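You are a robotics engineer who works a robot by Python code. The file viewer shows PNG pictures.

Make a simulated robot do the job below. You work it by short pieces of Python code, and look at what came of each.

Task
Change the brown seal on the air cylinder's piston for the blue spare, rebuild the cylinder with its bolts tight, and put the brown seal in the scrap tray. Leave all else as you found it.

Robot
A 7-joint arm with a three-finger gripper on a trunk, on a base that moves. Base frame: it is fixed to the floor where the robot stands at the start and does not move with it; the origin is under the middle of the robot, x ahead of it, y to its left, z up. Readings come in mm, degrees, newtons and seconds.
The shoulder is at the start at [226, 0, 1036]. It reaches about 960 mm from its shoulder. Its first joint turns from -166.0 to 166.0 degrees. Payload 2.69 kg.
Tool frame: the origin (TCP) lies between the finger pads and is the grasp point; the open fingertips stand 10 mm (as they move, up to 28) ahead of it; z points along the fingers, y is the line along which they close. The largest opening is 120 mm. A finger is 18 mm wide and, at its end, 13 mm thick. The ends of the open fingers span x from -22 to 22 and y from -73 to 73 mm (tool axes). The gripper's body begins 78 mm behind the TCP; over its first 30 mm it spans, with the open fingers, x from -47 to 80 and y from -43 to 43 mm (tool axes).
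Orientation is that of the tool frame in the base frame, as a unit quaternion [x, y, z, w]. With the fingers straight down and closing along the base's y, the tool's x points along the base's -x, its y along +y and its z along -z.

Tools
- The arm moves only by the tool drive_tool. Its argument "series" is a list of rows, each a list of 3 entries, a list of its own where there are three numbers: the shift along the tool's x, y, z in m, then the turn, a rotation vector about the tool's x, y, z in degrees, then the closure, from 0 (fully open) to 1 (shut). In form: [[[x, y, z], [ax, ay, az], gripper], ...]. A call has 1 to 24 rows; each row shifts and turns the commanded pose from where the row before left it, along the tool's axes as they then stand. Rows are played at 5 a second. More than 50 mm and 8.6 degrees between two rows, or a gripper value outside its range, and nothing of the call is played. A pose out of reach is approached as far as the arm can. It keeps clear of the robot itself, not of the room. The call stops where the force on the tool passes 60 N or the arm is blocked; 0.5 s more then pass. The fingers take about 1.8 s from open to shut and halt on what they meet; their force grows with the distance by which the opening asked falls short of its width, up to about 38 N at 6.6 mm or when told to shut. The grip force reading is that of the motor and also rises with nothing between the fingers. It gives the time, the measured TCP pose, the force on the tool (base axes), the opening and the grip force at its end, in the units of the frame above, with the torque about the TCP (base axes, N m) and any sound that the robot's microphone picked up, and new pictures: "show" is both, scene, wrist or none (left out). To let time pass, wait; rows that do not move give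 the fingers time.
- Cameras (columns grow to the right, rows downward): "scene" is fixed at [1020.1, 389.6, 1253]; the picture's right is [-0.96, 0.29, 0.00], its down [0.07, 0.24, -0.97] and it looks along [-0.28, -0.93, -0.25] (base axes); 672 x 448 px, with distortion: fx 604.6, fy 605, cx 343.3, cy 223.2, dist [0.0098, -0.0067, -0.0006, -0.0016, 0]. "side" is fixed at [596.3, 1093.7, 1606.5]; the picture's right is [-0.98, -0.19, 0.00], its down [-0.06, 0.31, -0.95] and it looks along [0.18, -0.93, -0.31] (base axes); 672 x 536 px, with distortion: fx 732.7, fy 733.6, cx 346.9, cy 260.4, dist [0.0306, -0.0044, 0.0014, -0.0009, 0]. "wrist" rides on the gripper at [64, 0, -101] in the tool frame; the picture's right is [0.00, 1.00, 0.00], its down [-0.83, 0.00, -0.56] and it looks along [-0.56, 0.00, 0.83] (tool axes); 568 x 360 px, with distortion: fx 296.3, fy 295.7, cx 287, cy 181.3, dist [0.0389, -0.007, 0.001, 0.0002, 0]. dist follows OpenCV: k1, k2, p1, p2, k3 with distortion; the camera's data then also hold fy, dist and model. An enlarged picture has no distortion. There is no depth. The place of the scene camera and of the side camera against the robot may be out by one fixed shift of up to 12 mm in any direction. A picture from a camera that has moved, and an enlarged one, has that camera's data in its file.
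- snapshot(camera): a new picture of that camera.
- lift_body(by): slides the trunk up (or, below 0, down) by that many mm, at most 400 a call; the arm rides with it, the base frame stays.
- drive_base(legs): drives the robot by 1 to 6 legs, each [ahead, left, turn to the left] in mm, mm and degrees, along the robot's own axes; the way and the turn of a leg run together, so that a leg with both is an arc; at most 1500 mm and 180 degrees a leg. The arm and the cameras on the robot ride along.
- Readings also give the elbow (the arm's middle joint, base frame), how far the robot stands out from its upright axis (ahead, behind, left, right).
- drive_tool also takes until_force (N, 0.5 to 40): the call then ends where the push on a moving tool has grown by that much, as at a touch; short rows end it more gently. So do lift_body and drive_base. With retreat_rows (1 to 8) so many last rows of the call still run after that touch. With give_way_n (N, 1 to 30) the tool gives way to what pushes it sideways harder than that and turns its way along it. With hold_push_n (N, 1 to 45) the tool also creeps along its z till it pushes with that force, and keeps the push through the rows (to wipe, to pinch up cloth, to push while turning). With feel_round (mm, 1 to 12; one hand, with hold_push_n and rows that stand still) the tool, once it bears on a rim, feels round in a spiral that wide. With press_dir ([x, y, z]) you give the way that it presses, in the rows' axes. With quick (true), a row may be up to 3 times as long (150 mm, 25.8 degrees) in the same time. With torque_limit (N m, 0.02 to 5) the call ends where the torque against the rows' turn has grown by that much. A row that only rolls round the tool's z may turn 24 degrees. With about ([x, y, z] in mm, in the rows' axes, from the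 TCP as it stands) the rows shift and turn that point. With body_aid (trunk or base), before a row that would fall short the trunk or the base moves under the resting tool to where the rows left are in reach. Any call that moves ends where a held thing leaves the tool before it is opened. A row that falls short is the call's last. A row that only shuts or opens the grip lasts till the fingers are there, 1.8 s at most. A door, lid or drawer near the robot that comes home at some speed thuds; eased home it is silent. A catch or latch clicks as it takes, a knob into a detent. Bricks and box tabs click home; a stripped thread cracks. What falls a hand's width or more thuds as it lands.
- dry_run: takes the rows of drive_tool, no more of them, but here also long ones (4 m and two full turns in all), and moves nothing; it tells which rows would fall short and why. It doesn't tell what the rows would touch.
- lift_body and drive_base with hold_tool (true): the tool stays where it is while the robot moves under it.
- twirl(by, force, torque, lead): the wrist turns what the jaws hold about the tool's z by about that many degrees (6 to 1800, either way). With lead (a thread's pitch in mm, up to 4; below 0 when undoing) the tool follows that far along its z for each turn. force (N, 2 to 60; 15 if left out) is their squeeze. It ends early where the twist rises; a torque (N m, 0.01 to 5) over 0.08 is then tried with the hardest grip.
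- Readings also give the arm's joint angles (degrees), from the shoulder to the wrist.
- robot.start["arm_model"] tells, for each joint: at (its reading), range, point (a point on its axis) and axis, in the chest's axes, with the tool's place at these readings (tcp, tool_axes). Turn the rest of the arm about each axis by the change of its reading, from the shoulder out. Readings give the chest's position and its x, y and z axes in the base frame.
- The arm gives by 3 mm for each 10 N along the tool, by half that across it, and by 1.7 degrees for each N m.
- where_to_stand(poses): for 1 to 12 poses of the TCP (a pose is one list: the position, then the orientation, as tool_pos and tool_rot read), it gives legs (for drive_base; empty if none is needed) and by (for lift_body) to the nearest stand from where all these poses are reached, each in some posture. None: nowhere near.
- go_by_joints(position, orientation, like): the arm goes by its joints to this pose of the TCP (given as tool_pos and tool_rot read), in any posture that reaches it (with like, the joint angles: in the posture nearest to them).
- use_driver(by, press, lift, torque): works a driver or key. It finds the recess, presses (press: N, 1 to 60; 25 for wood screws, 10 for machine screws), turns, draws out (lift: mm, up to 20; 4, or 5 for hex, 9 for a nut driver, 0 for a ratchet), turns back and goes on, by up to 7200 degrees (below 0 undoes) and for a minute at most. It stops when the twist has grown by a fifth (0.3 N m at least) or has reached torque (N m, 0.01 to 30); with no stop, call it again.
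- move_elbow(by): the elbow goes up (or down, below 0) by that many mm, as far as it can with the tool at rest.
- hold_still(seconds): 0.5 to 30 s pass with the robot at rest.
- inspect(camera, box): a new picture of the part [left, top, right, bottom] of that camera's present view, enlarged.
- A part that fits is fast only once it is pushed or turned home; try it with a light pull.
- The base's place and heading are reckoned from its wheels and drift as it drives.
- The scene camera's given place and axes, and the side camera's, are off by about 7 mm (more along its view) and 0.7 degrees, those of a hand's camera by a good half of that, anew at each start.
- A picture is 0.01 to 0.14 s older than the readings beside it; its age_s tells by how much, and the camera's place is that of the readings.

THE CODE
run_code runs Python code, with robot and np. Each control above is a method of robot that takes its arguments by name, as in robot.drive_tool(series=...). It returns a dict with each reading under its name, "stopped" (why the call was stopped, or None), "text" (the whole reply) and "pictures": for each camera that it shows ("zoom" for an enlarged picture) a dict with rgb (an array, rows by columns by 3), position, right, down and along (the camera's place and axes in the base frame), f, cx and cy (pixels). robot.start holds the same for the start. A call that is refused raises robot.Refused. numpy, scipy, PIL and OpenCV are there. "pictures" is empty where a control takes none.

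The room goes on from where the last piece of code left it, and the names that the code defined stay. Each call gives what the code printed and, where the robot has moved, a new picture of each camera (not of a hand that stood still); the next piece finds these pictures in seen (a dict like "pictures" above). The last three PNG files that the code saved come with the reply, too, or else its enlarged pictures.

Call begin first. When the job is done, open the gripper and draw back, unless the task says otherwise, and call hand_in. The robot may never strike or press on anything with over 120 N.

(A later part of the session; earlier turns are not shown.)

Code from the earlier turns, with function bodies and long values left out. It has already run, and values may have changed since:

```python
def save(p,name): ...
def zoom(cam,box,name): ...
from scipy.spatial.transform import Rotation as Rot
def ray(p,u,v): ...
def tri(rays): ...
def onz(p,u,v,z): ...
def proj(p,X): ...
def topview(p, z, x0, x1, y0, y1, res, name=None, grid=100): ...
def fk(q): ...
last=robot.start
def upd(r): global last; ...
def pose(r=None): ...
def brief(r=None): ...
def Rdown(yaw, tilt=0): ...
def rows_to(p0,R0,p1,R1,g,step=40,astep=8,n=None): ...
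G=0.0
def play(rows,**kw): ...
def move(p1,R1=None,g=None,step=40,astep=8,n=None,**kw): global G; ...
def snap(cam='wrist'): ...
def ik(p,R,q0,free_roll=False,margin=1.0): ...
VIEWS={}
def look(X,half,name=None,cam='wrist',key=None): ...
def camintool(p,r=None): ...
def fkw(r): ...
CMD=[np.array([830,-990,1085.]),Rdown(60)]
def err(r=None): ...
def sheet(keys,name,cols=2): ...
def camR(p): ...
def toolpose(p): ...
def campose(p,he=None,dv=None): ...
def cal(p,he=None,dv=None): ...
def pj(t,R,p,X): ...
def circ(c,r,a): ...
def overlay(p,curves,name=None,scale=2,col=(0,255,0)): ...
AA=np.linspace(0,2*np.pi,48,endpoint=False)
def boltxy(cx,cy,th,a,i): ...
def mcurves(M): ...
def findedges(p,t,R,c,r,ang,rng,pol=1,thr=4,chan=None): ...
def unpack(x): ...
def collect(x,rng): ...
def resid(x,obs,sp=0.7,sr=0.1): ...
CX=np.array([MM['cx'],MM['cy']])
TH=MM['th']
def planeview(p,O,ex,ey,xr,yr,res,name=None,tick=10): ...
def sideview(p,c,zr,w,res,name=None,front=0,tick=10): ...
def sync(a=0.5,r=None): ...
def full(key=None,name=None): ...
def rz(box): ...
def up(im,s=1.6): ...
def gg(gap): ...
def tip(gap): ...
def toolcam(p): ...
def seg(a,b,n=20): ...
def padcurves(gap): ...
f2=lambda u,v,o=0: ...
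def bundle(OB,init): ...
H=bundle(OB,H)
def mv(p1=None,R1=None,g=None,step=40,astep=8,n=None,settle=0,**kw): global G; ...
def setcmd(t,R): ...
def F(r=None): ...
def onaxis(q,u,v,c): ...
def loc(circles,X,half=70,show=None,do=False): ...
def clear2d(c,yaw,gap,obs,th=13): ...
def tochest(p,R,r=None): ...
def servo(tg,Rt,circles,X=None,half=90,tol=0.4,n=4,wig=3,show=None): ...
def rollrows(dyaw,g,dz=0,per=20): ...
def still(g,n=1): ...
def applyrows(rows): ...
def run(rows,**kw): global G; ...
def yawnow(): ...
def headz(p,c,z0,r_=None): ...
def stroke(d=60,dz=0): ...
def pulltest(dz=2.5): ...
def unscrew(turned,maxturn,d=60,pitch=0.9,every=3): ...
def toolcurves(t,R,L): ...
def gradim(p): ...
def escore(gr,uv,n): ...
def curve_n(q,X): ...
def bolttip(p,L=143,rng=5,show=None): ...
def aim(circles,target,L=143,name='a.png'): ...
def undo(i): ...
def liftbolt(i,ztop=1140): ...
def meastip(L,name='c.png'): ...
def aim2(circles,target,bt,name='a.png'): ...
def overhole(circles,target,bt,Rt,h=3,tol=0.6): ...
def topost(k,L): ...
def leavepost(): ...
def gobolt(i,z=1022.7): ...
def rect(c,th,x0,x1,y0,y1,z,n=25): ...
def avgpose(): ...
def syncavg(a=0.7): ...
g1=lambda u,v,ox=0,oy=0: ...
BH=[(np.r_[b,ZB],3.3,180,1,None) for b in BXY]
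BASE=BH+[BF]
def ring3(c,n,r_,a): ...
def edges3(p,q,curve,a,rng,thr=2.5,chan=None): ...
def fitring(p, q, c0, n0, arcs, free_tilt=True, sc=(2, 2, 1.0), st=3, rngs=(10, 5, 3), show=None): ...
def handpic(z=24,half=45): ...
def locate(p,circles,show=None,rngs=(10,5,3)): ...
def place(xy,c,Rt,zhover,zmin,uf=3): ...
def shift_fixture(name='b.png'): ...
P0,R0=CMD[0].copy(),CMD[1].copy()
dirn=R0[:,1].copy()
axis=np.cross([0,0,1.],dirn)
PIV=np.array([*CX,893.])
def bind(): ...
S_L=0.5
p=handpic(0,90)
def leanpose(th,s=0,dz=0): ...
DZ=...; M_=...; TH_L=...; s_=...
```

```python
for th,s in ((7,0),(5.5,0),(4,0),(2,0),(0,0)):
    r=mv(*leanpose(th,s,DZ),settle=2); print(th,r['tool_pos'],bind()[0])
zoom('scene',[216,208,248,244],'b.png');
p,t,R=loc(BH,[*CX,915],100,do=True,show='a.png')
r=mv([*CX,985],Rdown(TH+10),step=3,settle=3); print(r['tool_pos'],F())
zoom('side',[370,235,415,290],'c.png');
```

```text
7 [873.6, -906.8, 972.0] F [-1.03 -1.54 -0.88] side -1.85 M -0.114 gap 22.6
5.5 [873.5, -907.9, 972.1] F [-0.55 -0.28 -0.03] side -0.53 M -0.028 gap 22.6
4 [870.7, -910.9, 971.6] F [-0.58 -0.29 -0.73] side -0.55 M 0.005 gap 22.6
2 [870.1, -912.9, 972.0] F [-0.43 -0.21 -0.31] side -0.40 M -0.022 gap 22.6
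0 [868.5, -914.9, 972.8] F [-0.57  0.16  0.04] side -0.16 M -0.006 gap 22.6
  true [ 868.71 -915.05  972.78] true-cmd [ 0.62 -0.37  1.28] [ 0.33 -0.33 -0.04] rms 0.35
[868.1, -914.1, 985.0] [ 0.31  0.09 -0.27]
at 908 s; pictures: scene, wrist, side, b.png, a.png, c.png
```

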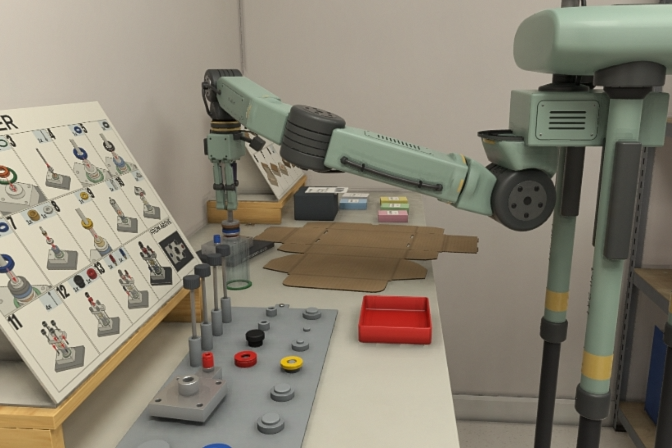

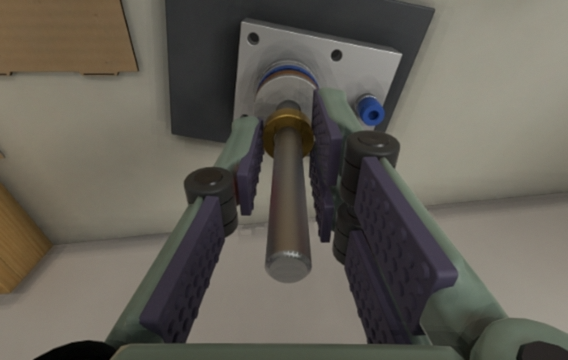

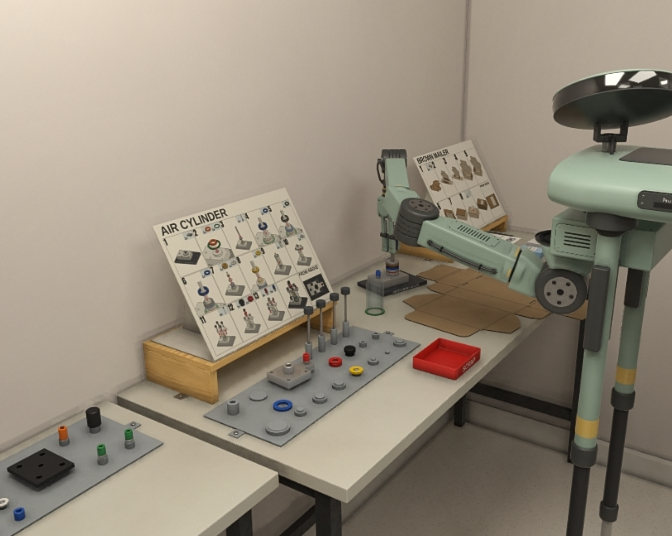

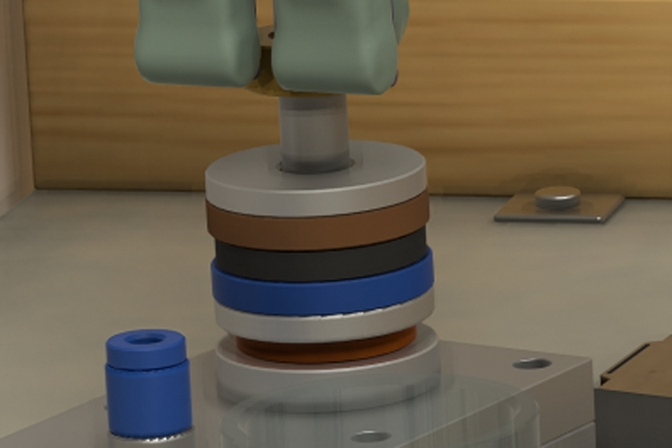

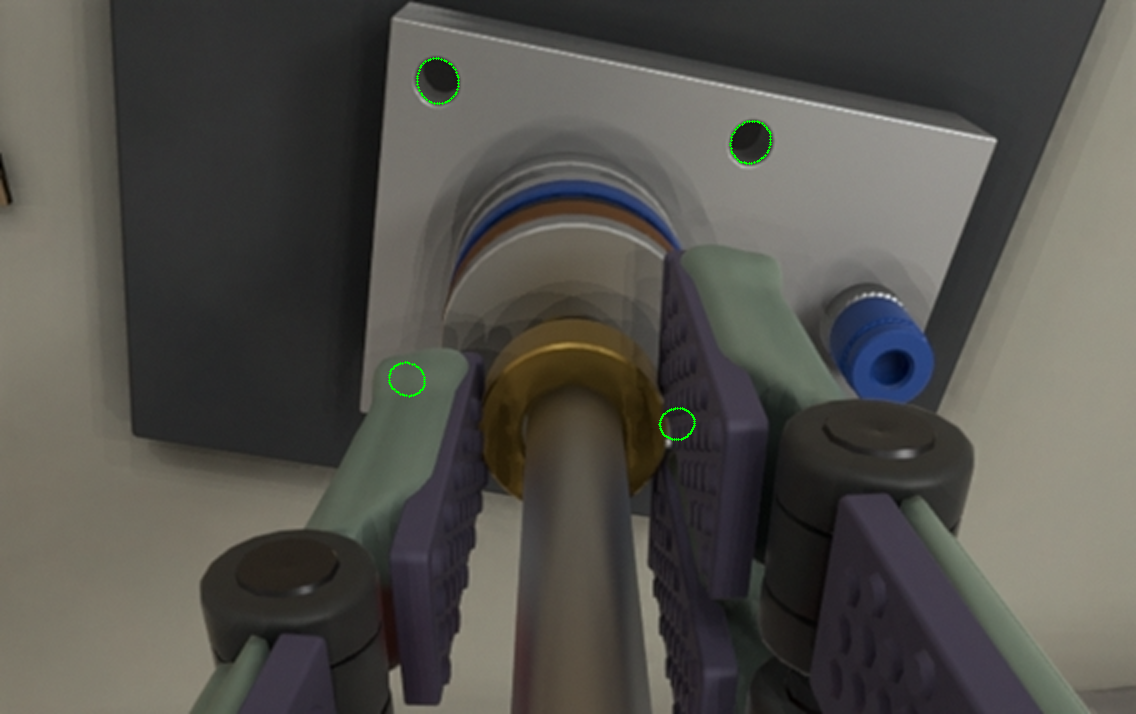

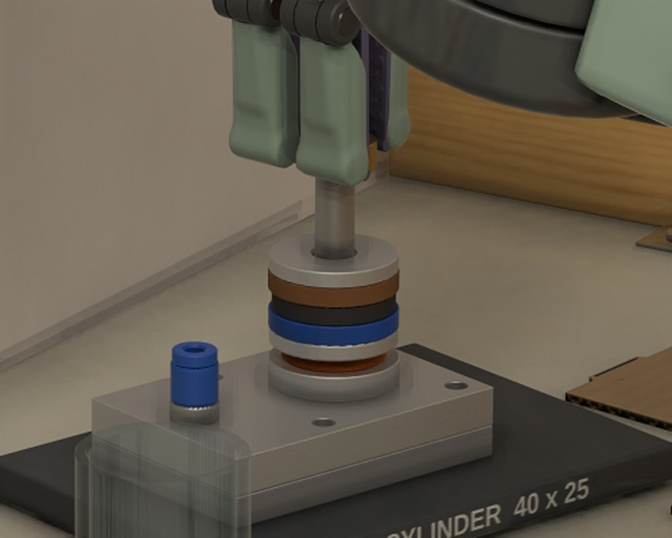

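```python
r=mv([*CX,1080],step=3,until_force=2.5); print(r['tool_pos'],F())
assert not r['stopped']
r=mv([820,-760,1070],Rdown(0),settle=2)
p=handpic(); VIEWS['hb']=p
BARC=[(12,0.5,125,235,None),(12,9.5,-55,55,None),(6.5,0.8,-70,70,None),(6.5,9.3,120,240,None)]
bc,bn=fitring(p,toolcam(p),[0,0,21.7],[0,0,1],BARC,show='a.png')
Rt=Rdown(20)
r=mv([820,-520,1020],Rt)
r=mv([*(H['brass'][:2]+Rt[:2,0]*-18),930],Rt,step=20,settle=3); syncavg(0.8); brief()
p=look(H['brass'],40); q=cal(p); VIEWS['bh']=p
overlay(q,[circ(H['brass'],5.6,AA)],'b.png');
```

```text
[867.6, -914.3, 1079.5] [-0.4 -0.2 -0.7]
  ring c [-0.86  0.04 22.59] tilt [-0.83 -0.57] rms 0.26
  avg-cmd [-2.72 -0.96 -1.02] [-0.01 -0.    0.02]
t 920.4 pos [829.4, -444.4, 929.8] z [0.0, 0.0, -1.0] F [0.0, 0.5, 0.1] T [0.02, -0.04, -0.03] gap 22.6 gf 35.7 stop None
   q [-92.4, 102.0, 76.4, 120.1, 72.8, 95.5, 105.8] elbow [594.6, -174.2, 1119.4] trunk [-616.0, -3.0]
   >> mean force: [0.12, 0.13, -0.8]
   >> joints allow a turn about the tool's z of: [70.0, -80.0]
at 920 s; pictures: scene, wrist, side, a.png, b.png
```

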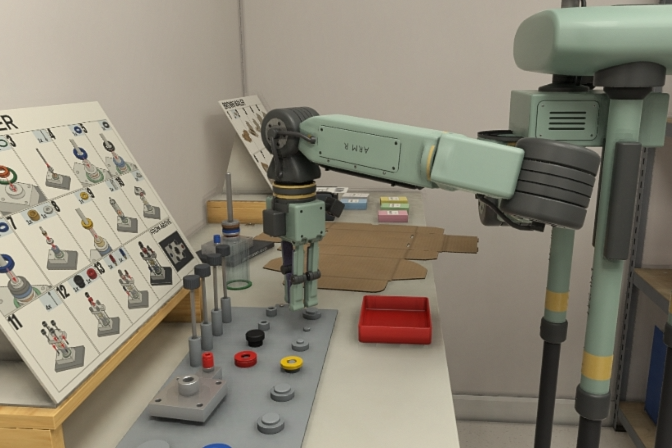

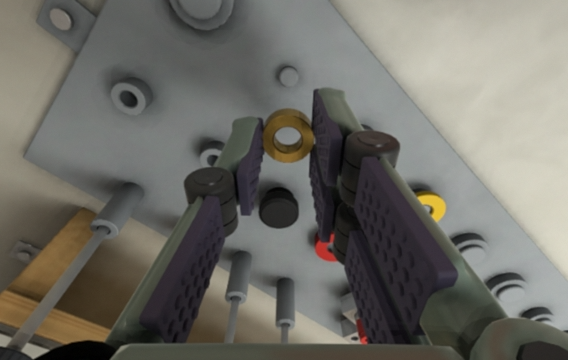

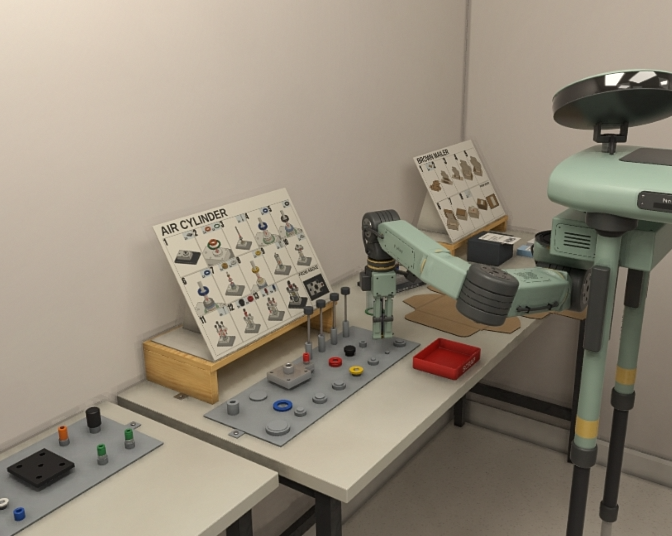

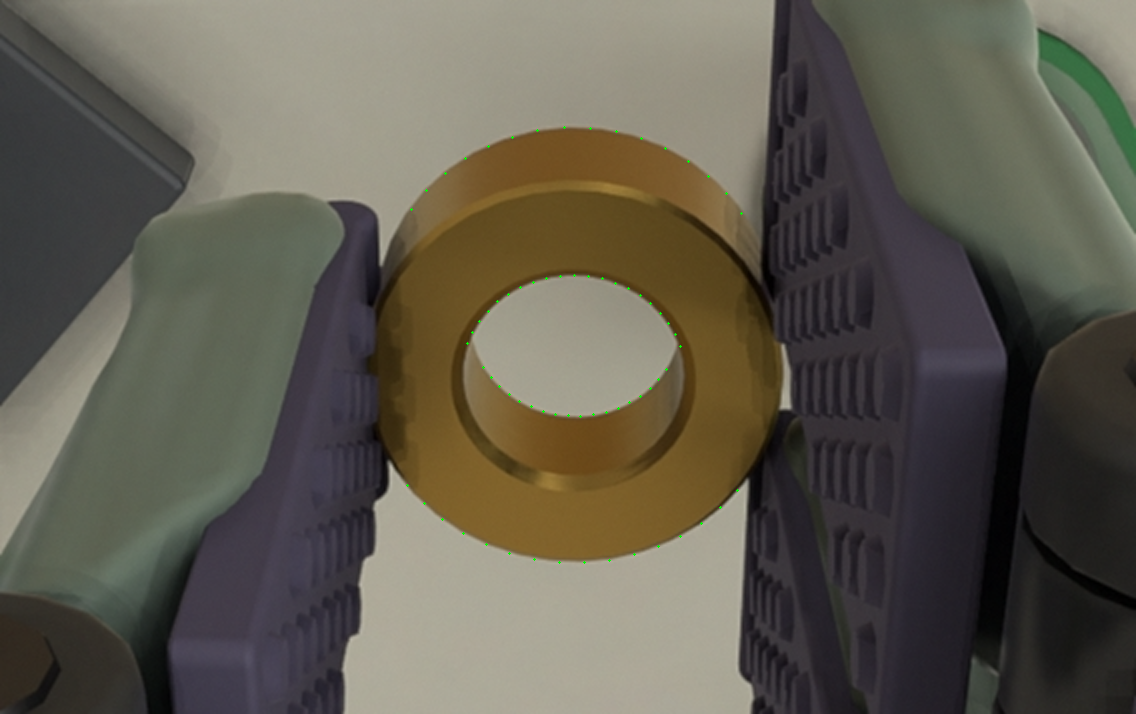

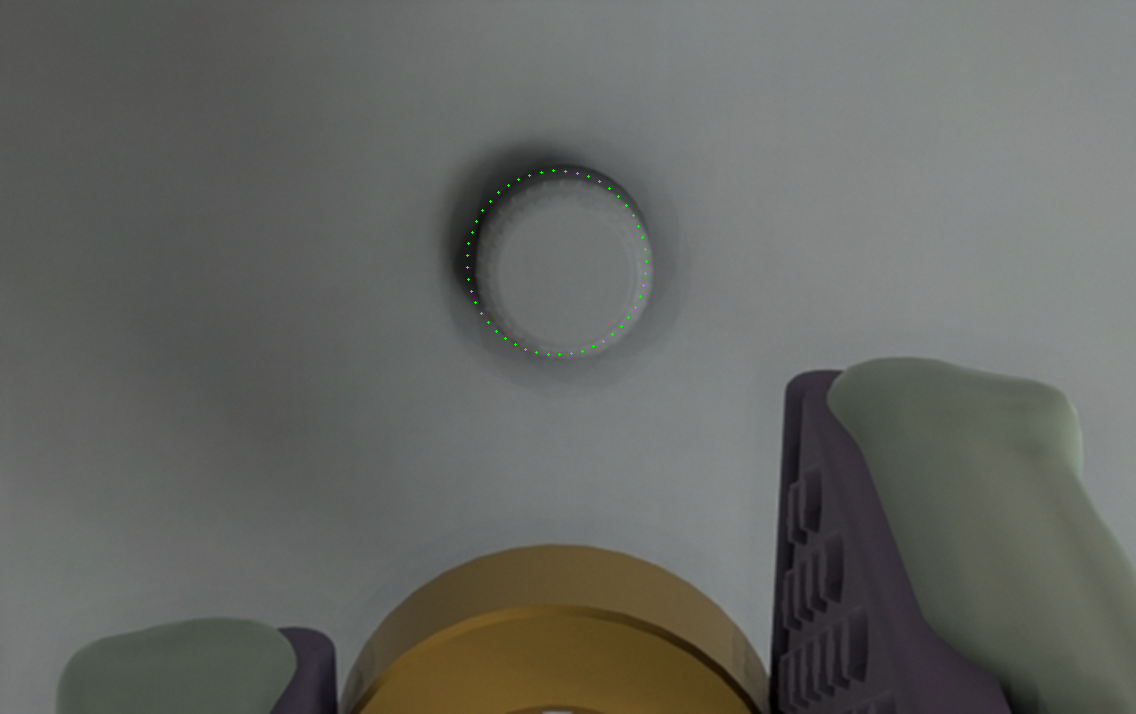

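```python
hb=onz(q,*f2(565,269),859.0); print(hb-H['brass'])
H['brass']=H['brass']+0.6*(hb-H['brass'])*[1,1,0]
r,w=place(H['brass'],[-0.5,0,21.9],Rt,896,882)
BR_PLACE=avgpose()
if w[2]<867.5:
    r=mv(g=gg(40),settle=2)
    r=mv(CMD[0]+[0,0,45],step=12,settle=2); syncavg(0.8); look(H['brass'],45,'b.png',key='brass_placed')
    r=mv([820,-520,1040],Rdown(10)); r=mv([800,-780,1080],Rdown(-25,10),g=gg(54))
```

```text
[-0.03  0.58  0.44]
  avg-cmd [-0.87 -0.03  0.2 ] [-0.07  0.02  0.13]
  STOP: stopped in row 9: the force on the tool changed by as much as was asked; the commanded pose now lies on the row's line, as far along as the tool got
  stop; ring top centre [ 814.93 -449.4   864.99] F [-0.4 -0.6 -0.1]
  avg-cmd [ 0.62 -0.77  1.36] [-0.08 -0.01  0.07]
at 931 s; pictures: scene, wrist, side, b.png
```

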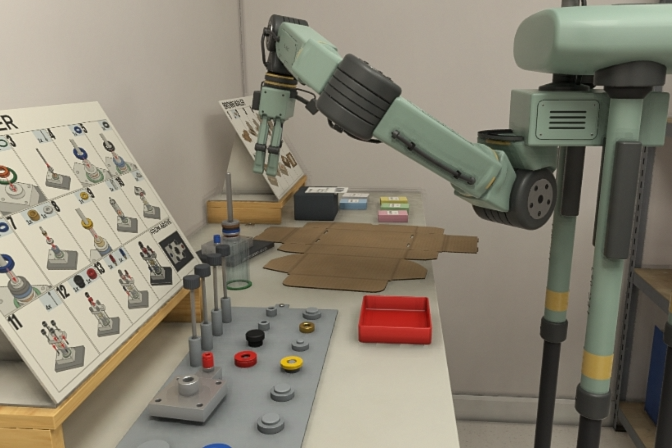

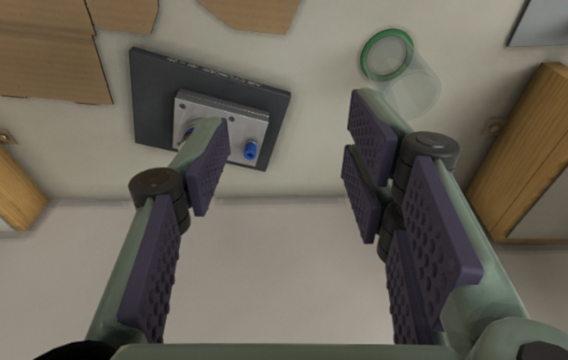

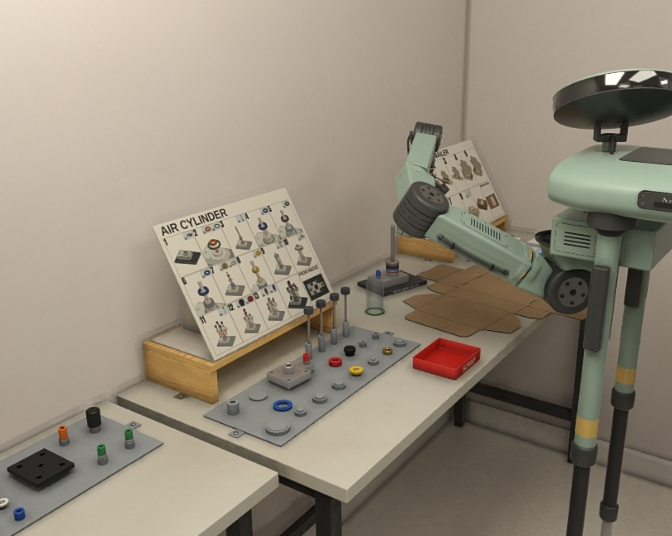

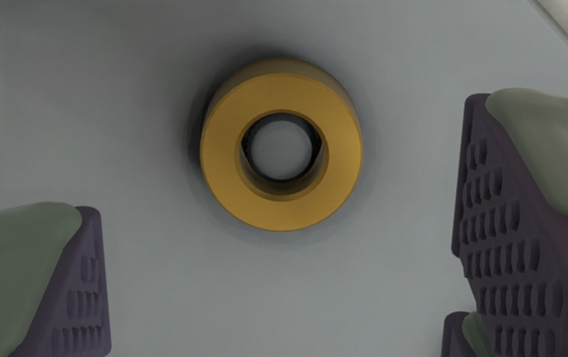

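```python
Rt=Rdown(TH+10)
r=mv([*CX,1080],Rt,g=gg(52),settle=3)
p,t,R=loc(BASE,[*CX,930],90,do=True)
r=mv([*CX,1000],Rt,step=12,settle=2)
p,t,R=loc(BASE,[*CX,915],100,do=True)
r=mv([*CX,963],Rt,step=5,until_force=3,settle=2)
p,t,R=loc(BH,[*CX,915],100,do=True)
r=mv([*CX,946],Rt,step=1.2,until_force=3); brief()
p,t,R=loc(BH,[*CX,915],100,show='a.png')
zoom('scene',[205,150,255,250],'b.png');
```

```text
true [ 869.85 -913.99 1079.75] true-cmd [ 1.77  0.69 -0.25] [-0.03  0.15 -0.12] rms 0.31
  true [ 866.99 -914.06 1000.35] true-cmd [-1.1   0.63  0.35] [-0.1   0.06  0.43] rms 0.37
  true [ 868.02 -915.48  963.06] true-cmd [-0.07 -0.8   0.06] [-0.13  0.03 -0.1 ] rms 0.4
  STOP: stopped in row 8: the force on the tool changed by as much as was asked; the commanded pose now lies on the row's line, as far along as the tool got
t 939.1 pos [867.0, -915.4, 957.6] z [-0.001, -0.002, -1.0] F [-0.3, 0.0, -0.6] T [-0.01, -0.02, -0.01] gap 52.0 gf 0.0 stop stopped in row 8: the force on the tool changed by as much as was asked; the commanded pose now lies on the row's line, as far along as the tool got
   q [-16.0, 105.3, 87.0, 70.0, 76.5, 97.8, 132.2] elbow [769.3, -571.5, 1136.3] trunk [-615.0, -2.0]
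   >> joints allow a turn about the tool's z of: [40.0, -310.0]
   >> stopped in row 8: the force on the tool changed by as much as was asked; the commanded pose now lies on the row's line, as far along as the tool got
  true [ 868.03 -914.95  957.11] true-cmd [ 1.03  0.45 -0.49] [0.03 0.08 0.03] rms 0.39
at 939 s; pictures: scene, wrist, side, a.png, b.png
```

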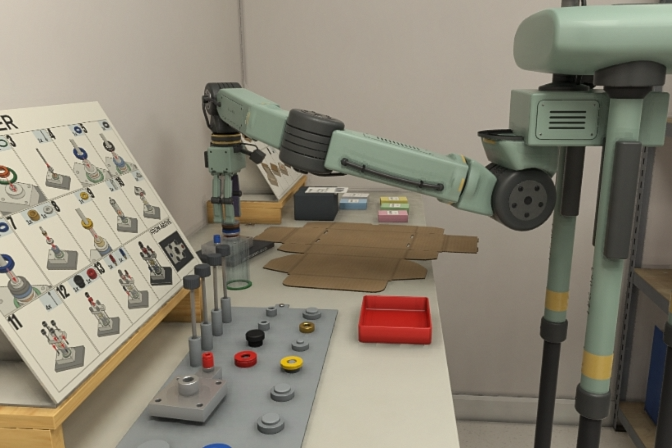

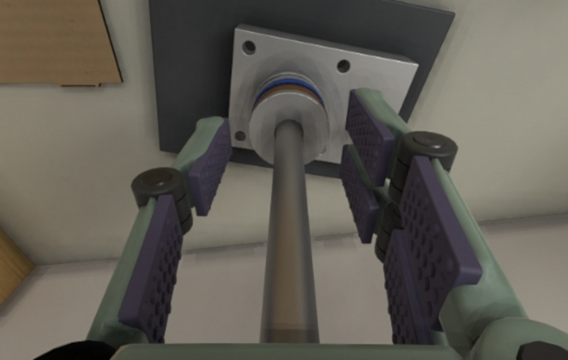

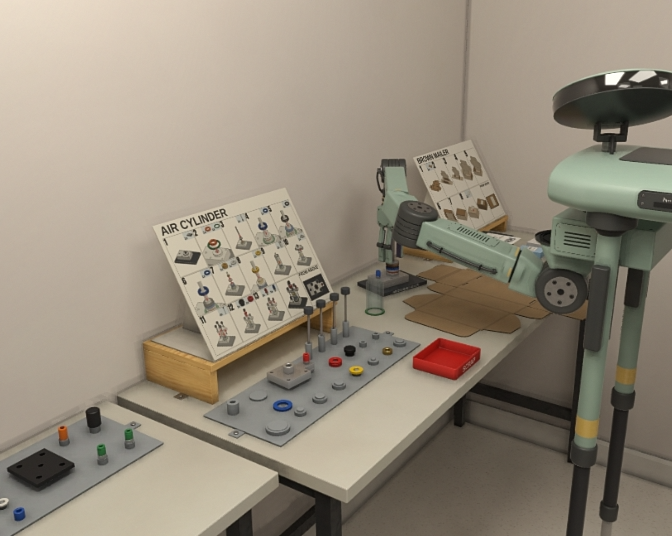

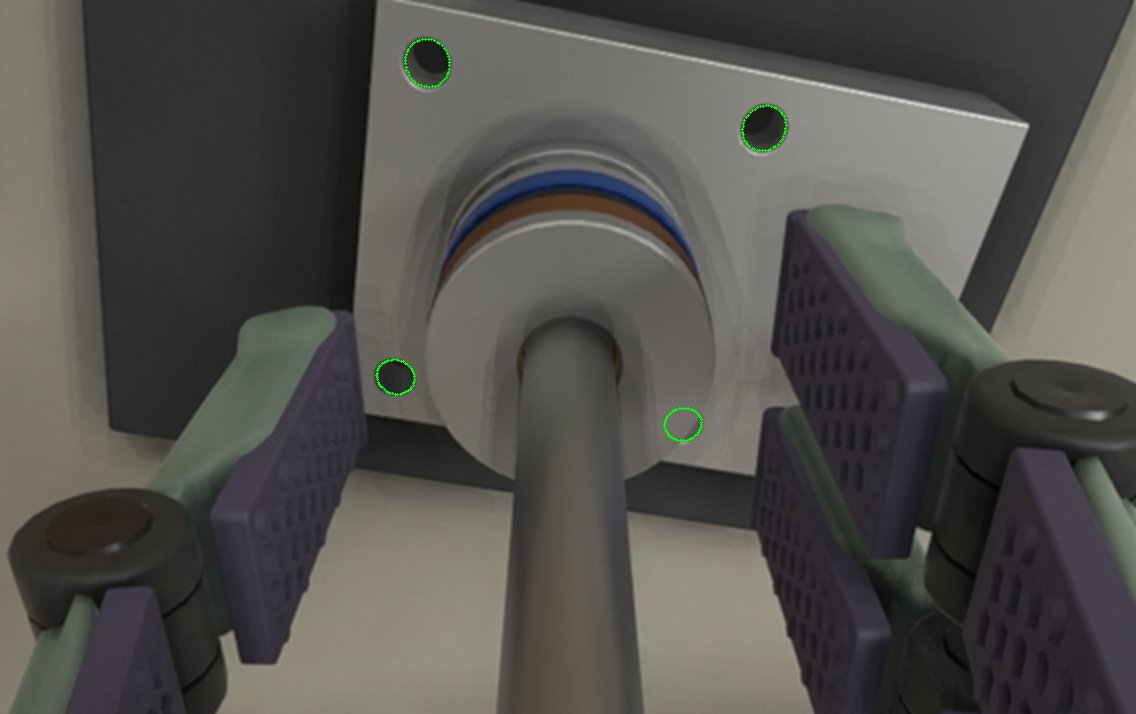

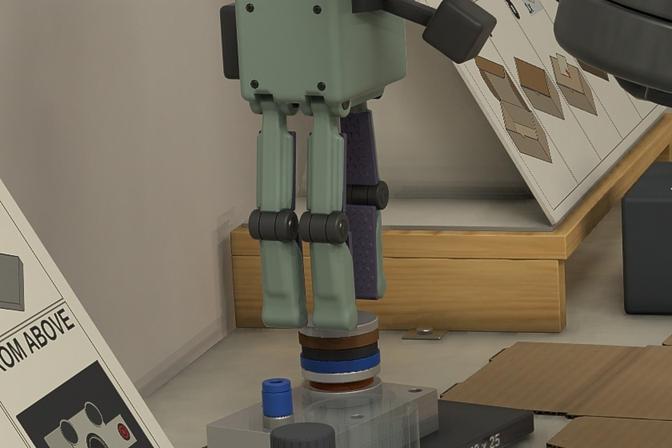

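```python
def cgrip(d,al): return np.array([-d/2*np.sin(np.radians(al)),0,27.9-d*np.cos(np.radians(al))])
def tcp_for(w,c,Rt): return np.array(w,float)-Rt@np.array(c)
setcmd(t,R)
YW=TH+10; AL=20; Rw=Rdown(YW,AL); cw=cgrip(3.2,AL); ZW=928.2
r=mv([*CX,985],Rt,step=10)
r=mv(tcp_for([*CX,ZW+30],cw,Rw),Rw,astep=3,settle=3); print(F())
p,t,R=loc(BASE,[*CX,915],100,do=True,show='b.png')
r=mv(tcp_for([*CX,ZW+8],cw,Rw),Rw,step=4,until_force=3,settle=2)
p,t,R=loc(BASE,[*CX,915],100,do=True)
r=mv(tcp_for([*CX,ZW],cw,Rw),Rw,step=2,until_force=3,settle=2); brief()
WASH=[(np.array([*CX,ZW-0.3]),19.5,75,0,None),(np.array([*CX,923.2]),19.75,-60,0,None)]
p,t,R=loc(BASE,[*CX,915],90)
overlay(cal(p,dv=p['dv']),[circ(c,r_,AA) for c,r_,*_ in BASE+WASH]+toolcurves(t,R,padcurves(52)),'a.png')
print('ring top in tool',R.T@(np.array([*CX,ZW])-t),cw)
zoom('scene',[205,150,265,250],'c.png');
```

```text
[-0.26 -0.25  0.03]
  true [ 861.15 -909.56  981.51] true-cmd [0.75 0.4  0.11] [-0.1  -0.33  0.04] rms 0.41
  true [ 860.14 -909.73  960.44] true-cmd [-0.25  0.23  1.04] [0.03 0.21 0.17] rms 0.42
t 946.2 pos [859.7, -910.6, 950.6] z [0.286, -0.175, -0.942] F [-0.7, 0.2, -0.4] T [0.01, 0.01, 0.02] gap 52.0 gf 0.1 stop None
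   q [-26.6, 107.5, 86.5, 94.1, 89.6, 82.5, 118.0] elbow [774.8, -512.3, 1148.7] trunk [-615.0, -2.0]
   >> mean force: [-0.01, 0.03, 0.22]
   >> joints allow a turn about the tool's z of: [50.0, -290.0]
  true [ 860.41 -910.64  950.72] true-cmd [ 0.02 -0.68 -0.68] [0.11 0.32 0.11] rms 0.42
ring top in tool [-0.57  0.58 24.12] [-0.55  0.   24.89]
at 946 s; pictures: scene, wrist, side, b.png, a.png, c.png
```

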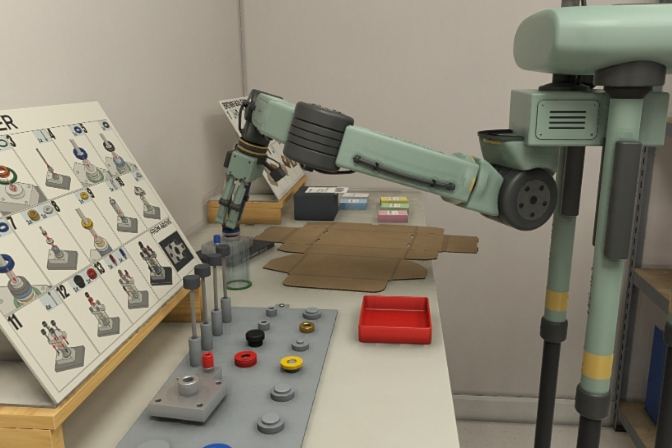

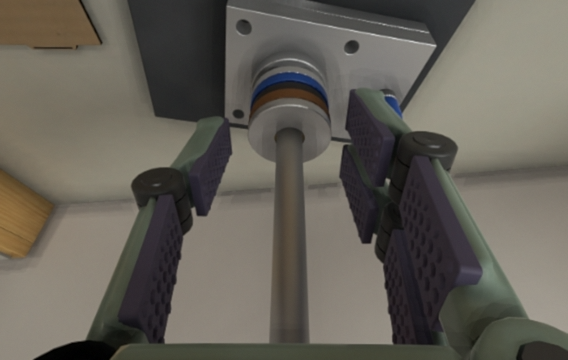

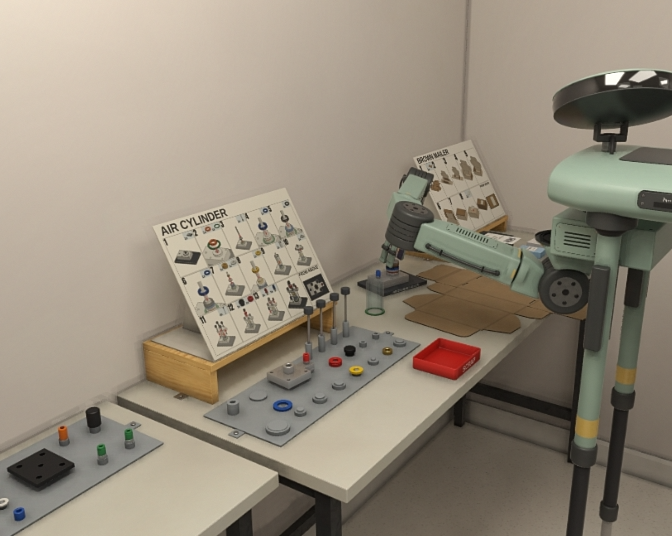

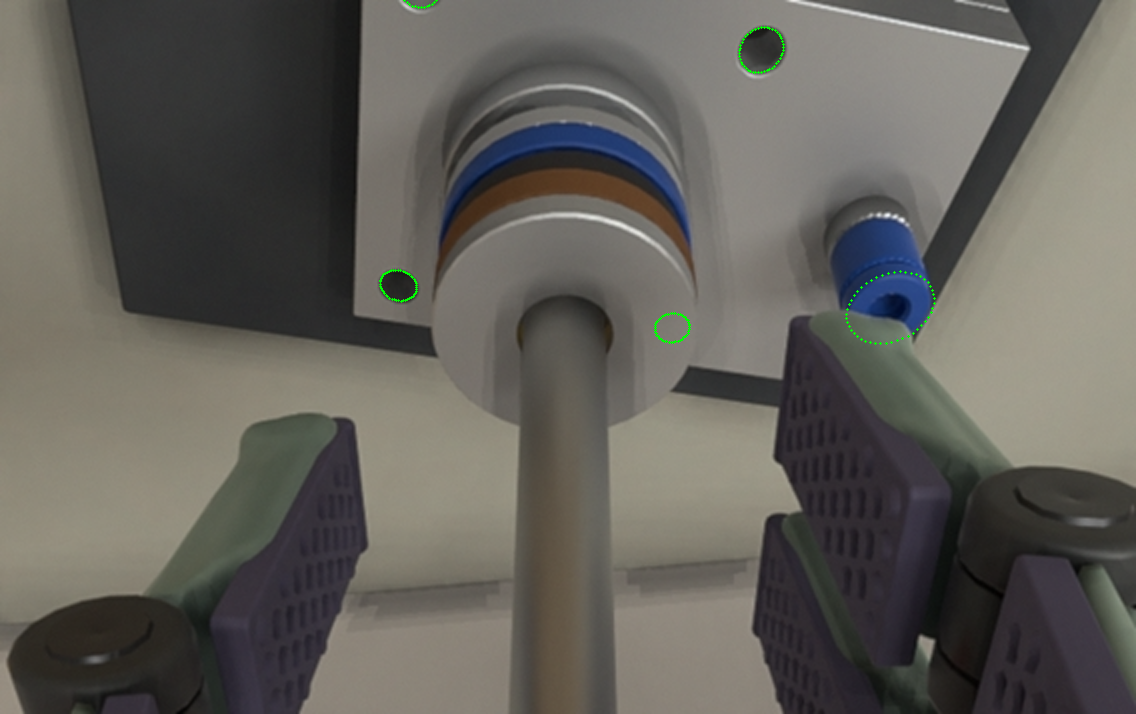

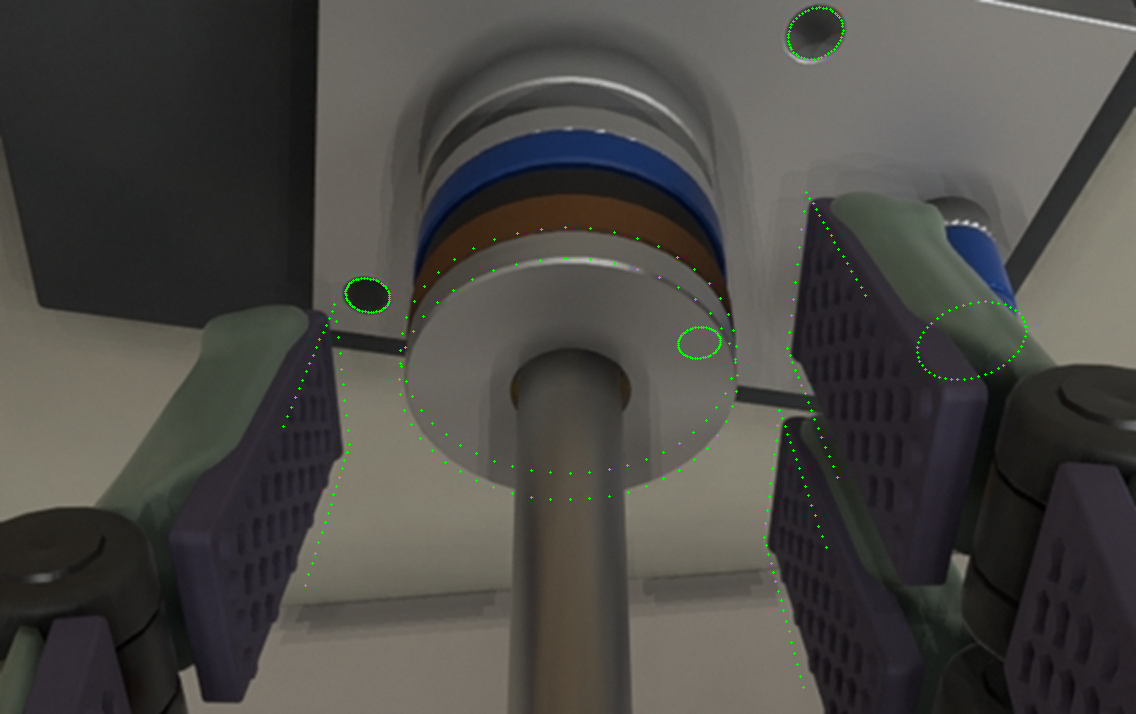

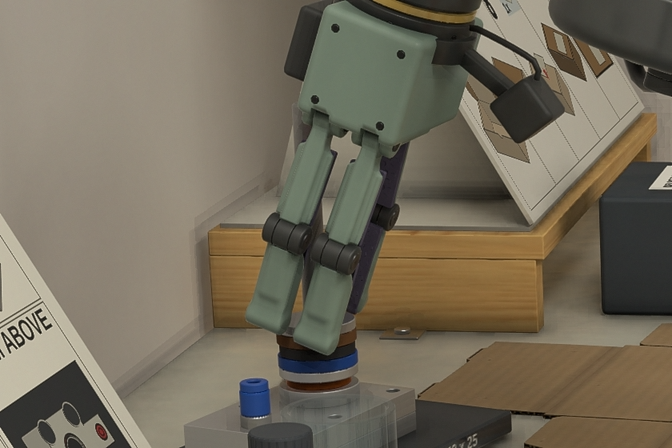

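```python
W_T=(t,R)
r=mv(g=gg(33.5),settle=4); brief()
for dz in (2,2,4,6):
    r=mv(CMD[0]+[0,0,dz],settle=3); print(r['tool_pos'],F(),r['finger_gap'])
    if F()[2]<-1.2: break
zoom('scene',[212,204,252,244],'b.png'); p=handpic(30,60); save(p,'a.png')
```

```text
t 947.8 pos [859.6, -910.6, 950.8] z [0.294, -0.176, -0.939] F [0.3, -0.6, 0.4] T [-0.03, 0.0, 0.04] gap 37.7 gf 17.3 stop None
   q [-26.6, 107.7, 86.6, 94.3, 89.8, 82.5, 118.2] elbow [777.2, -506.0, 1149.9] trunk [-615.0, -2.0]
   >> mean force: [-0.03, -0.09, 0.05]
   >> joints allow a turn about the tool's z of: [50.0, -290.0]
[860.1, -910.0, 953.4] [-0.14 -0.01 -0.27] 37.7
[860.6, -908.9, 954.4] [-0.24 -0.06 -0.21] 37.7
[860.4, -910.2, 958.9] [-0.38 -0.01 -0.1 ] 37.7
[860.7, -909.5, 965.0] [-0.31  0.08 -0.03] 37.7
at 951 s; pictures: scene, wrist, side, b.png, a.png
```

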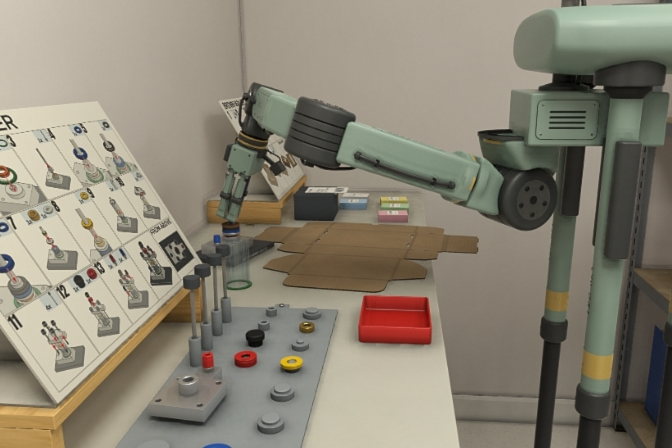

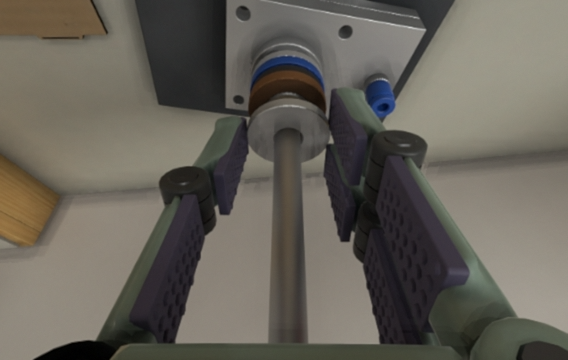

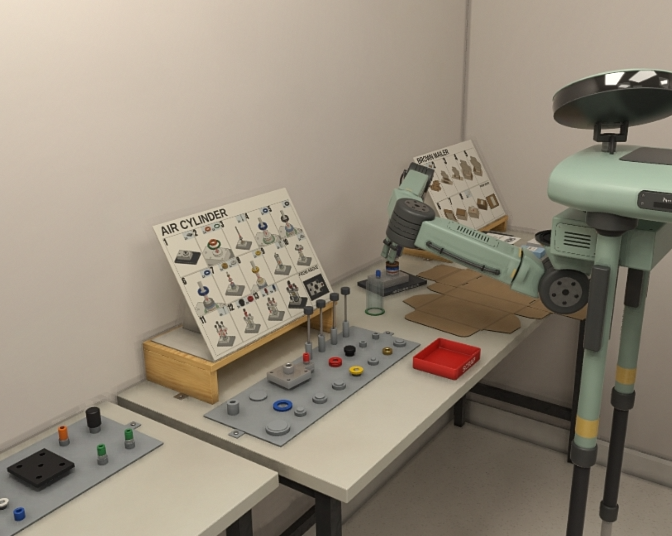

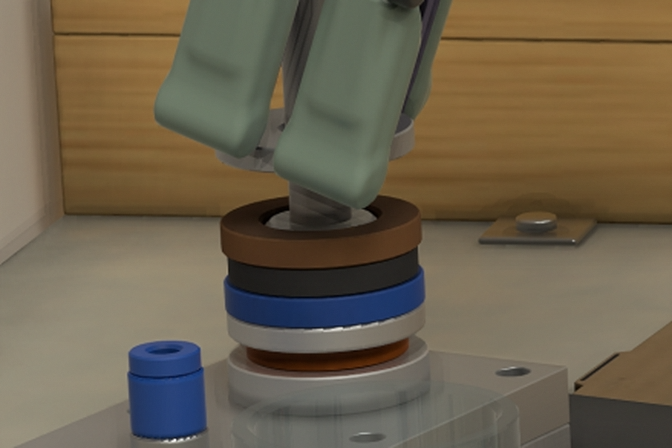

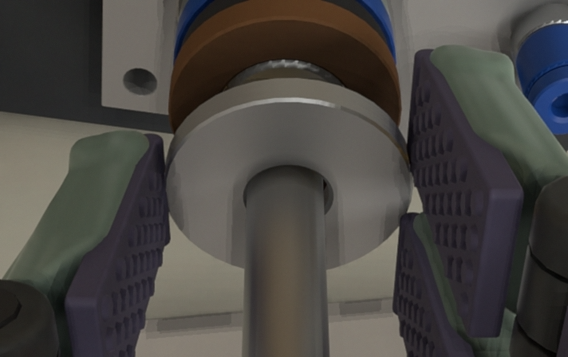

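```python
r=mv(g=gg(32),settle=2)
r=mv([*CMD[0][:2],1080],step=3,until_force=2.5); print(r['tool_pos'],F(),r['finger_gap'])
assert not r['stopped']
zoom('side',[365,205,420,300],'c.png')
r=mv([800,-800,1070],Rdown(-10,AL),settle=2)
p=handpic(25,50); VIEWS['hw']=p
nAL=lambda al:np.array([np.sin(np.radians(al)),0,np.cos(np.radians(al))])
WARC=[(19.5,0.5,120,240,None),(19.5,4.5,-60,60,None),(6.65,0.6,-70,70,None),(6.65,4.4,120,240,None)]
wc,wn=fitring(p,toolcam(p),[-0.5,0,24.5],nAL(AL),WARC,show='a.png')
```

```text
[859.3, -910.9, 1080.2] [-0.4 -0.6  0.5] 37.7
  ring c [-0.82  0.31 24.63] tilt [0.57 1.31] rms 0.41
at 962 s; pictures: scene, wrist, side, c.png, a.png
```

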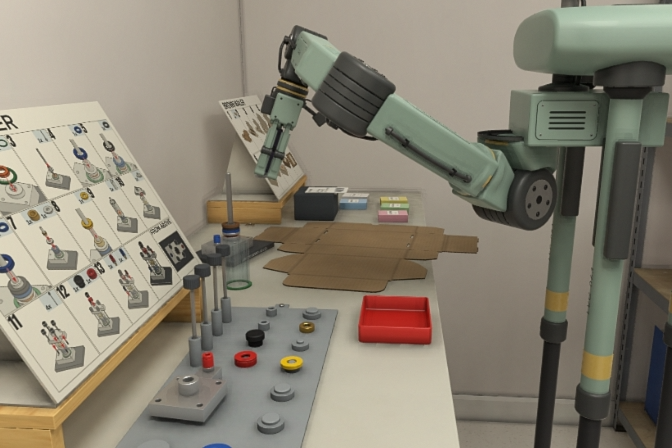

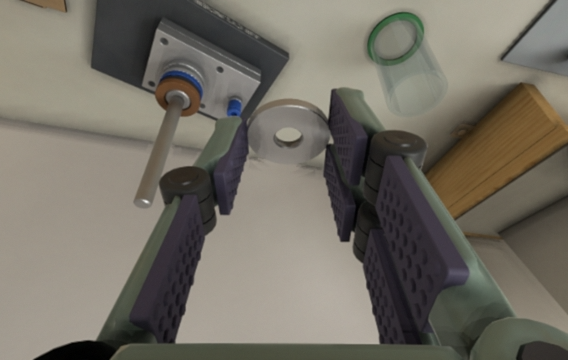

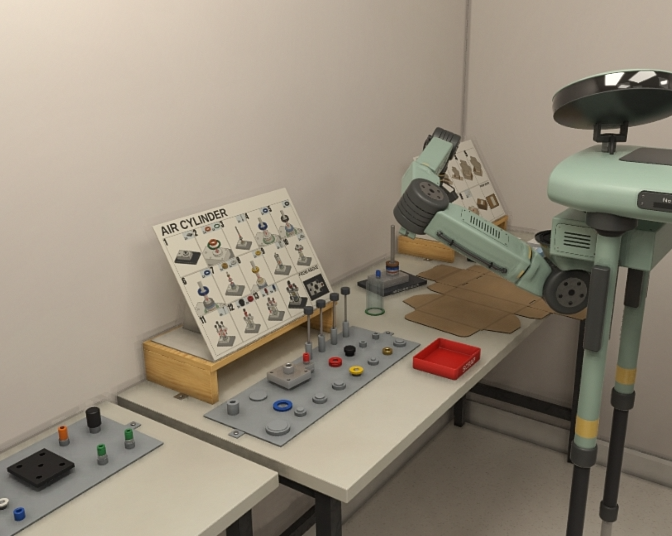

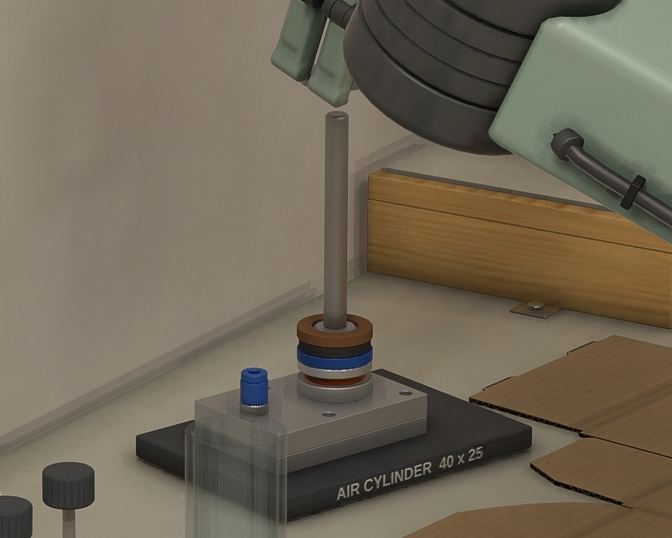

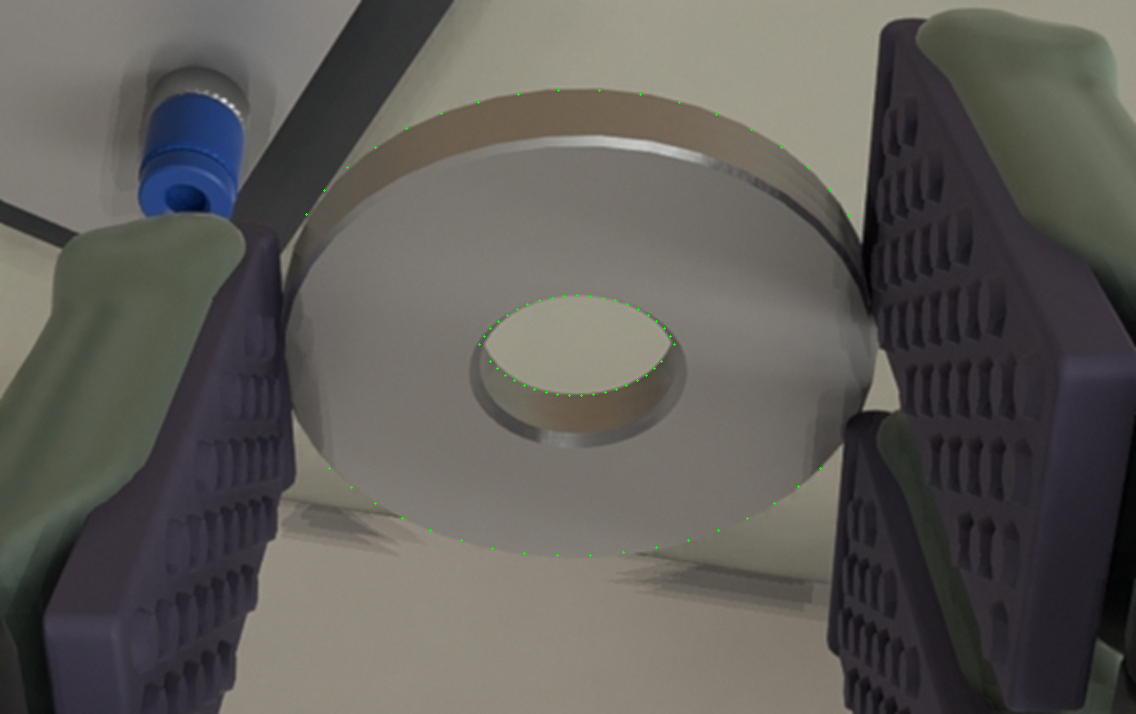

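```python
Rm=Rdown(55,AL)
r=mv([820,-560,1030],Rdown(30,AL))
tg=tcp_for([*(H['washer'][:2]+Rdown(55)[:2,0]*-14),915],wc,Rm)
print(robot.dry_run(series=rows_to(*CMD,tg-[0,0,50],Rm,G))['text'])
r=mv(tg+[0,0,70],Rm); r=mv(tg,Rm,step=20,settle=3); syncavg(0.8); brief()
p=look(H['washer'],40); q=cal(p); VIEWS['wh']=p
overlay(q,[circ([*H['washer'][:2],867],5.6,AA),circ([*H['washer'][:2],864.5],14,AA)],'b.png');
```

```text
every row is in reach
  avg-cmd [ 0.01 -0.28  3.19] [ 0.12 -0.05 -0.24]
t 967.0 pos [843.4, -390.0, 940.8] z [0.198, 0.282, -0.939] F [-0.5, -0.4, -0.8] T [0.0, -0.03, 0.02] gap 37.7 gf 22.4 stop None
   q [-95.5, 105.7, 76.7, 126.5, 88.4, 98.3, 69.7] elbow [571.3, -171.5, 1141.7] trunk [-615.0, -2.0]
   >> mean force: [0.04, 0.18, -0.61]
   >> joints allow a turn about the tool's z of: [100.0, -240.0]
at 967 s; pictures: scene, wrist, side, b.png
```

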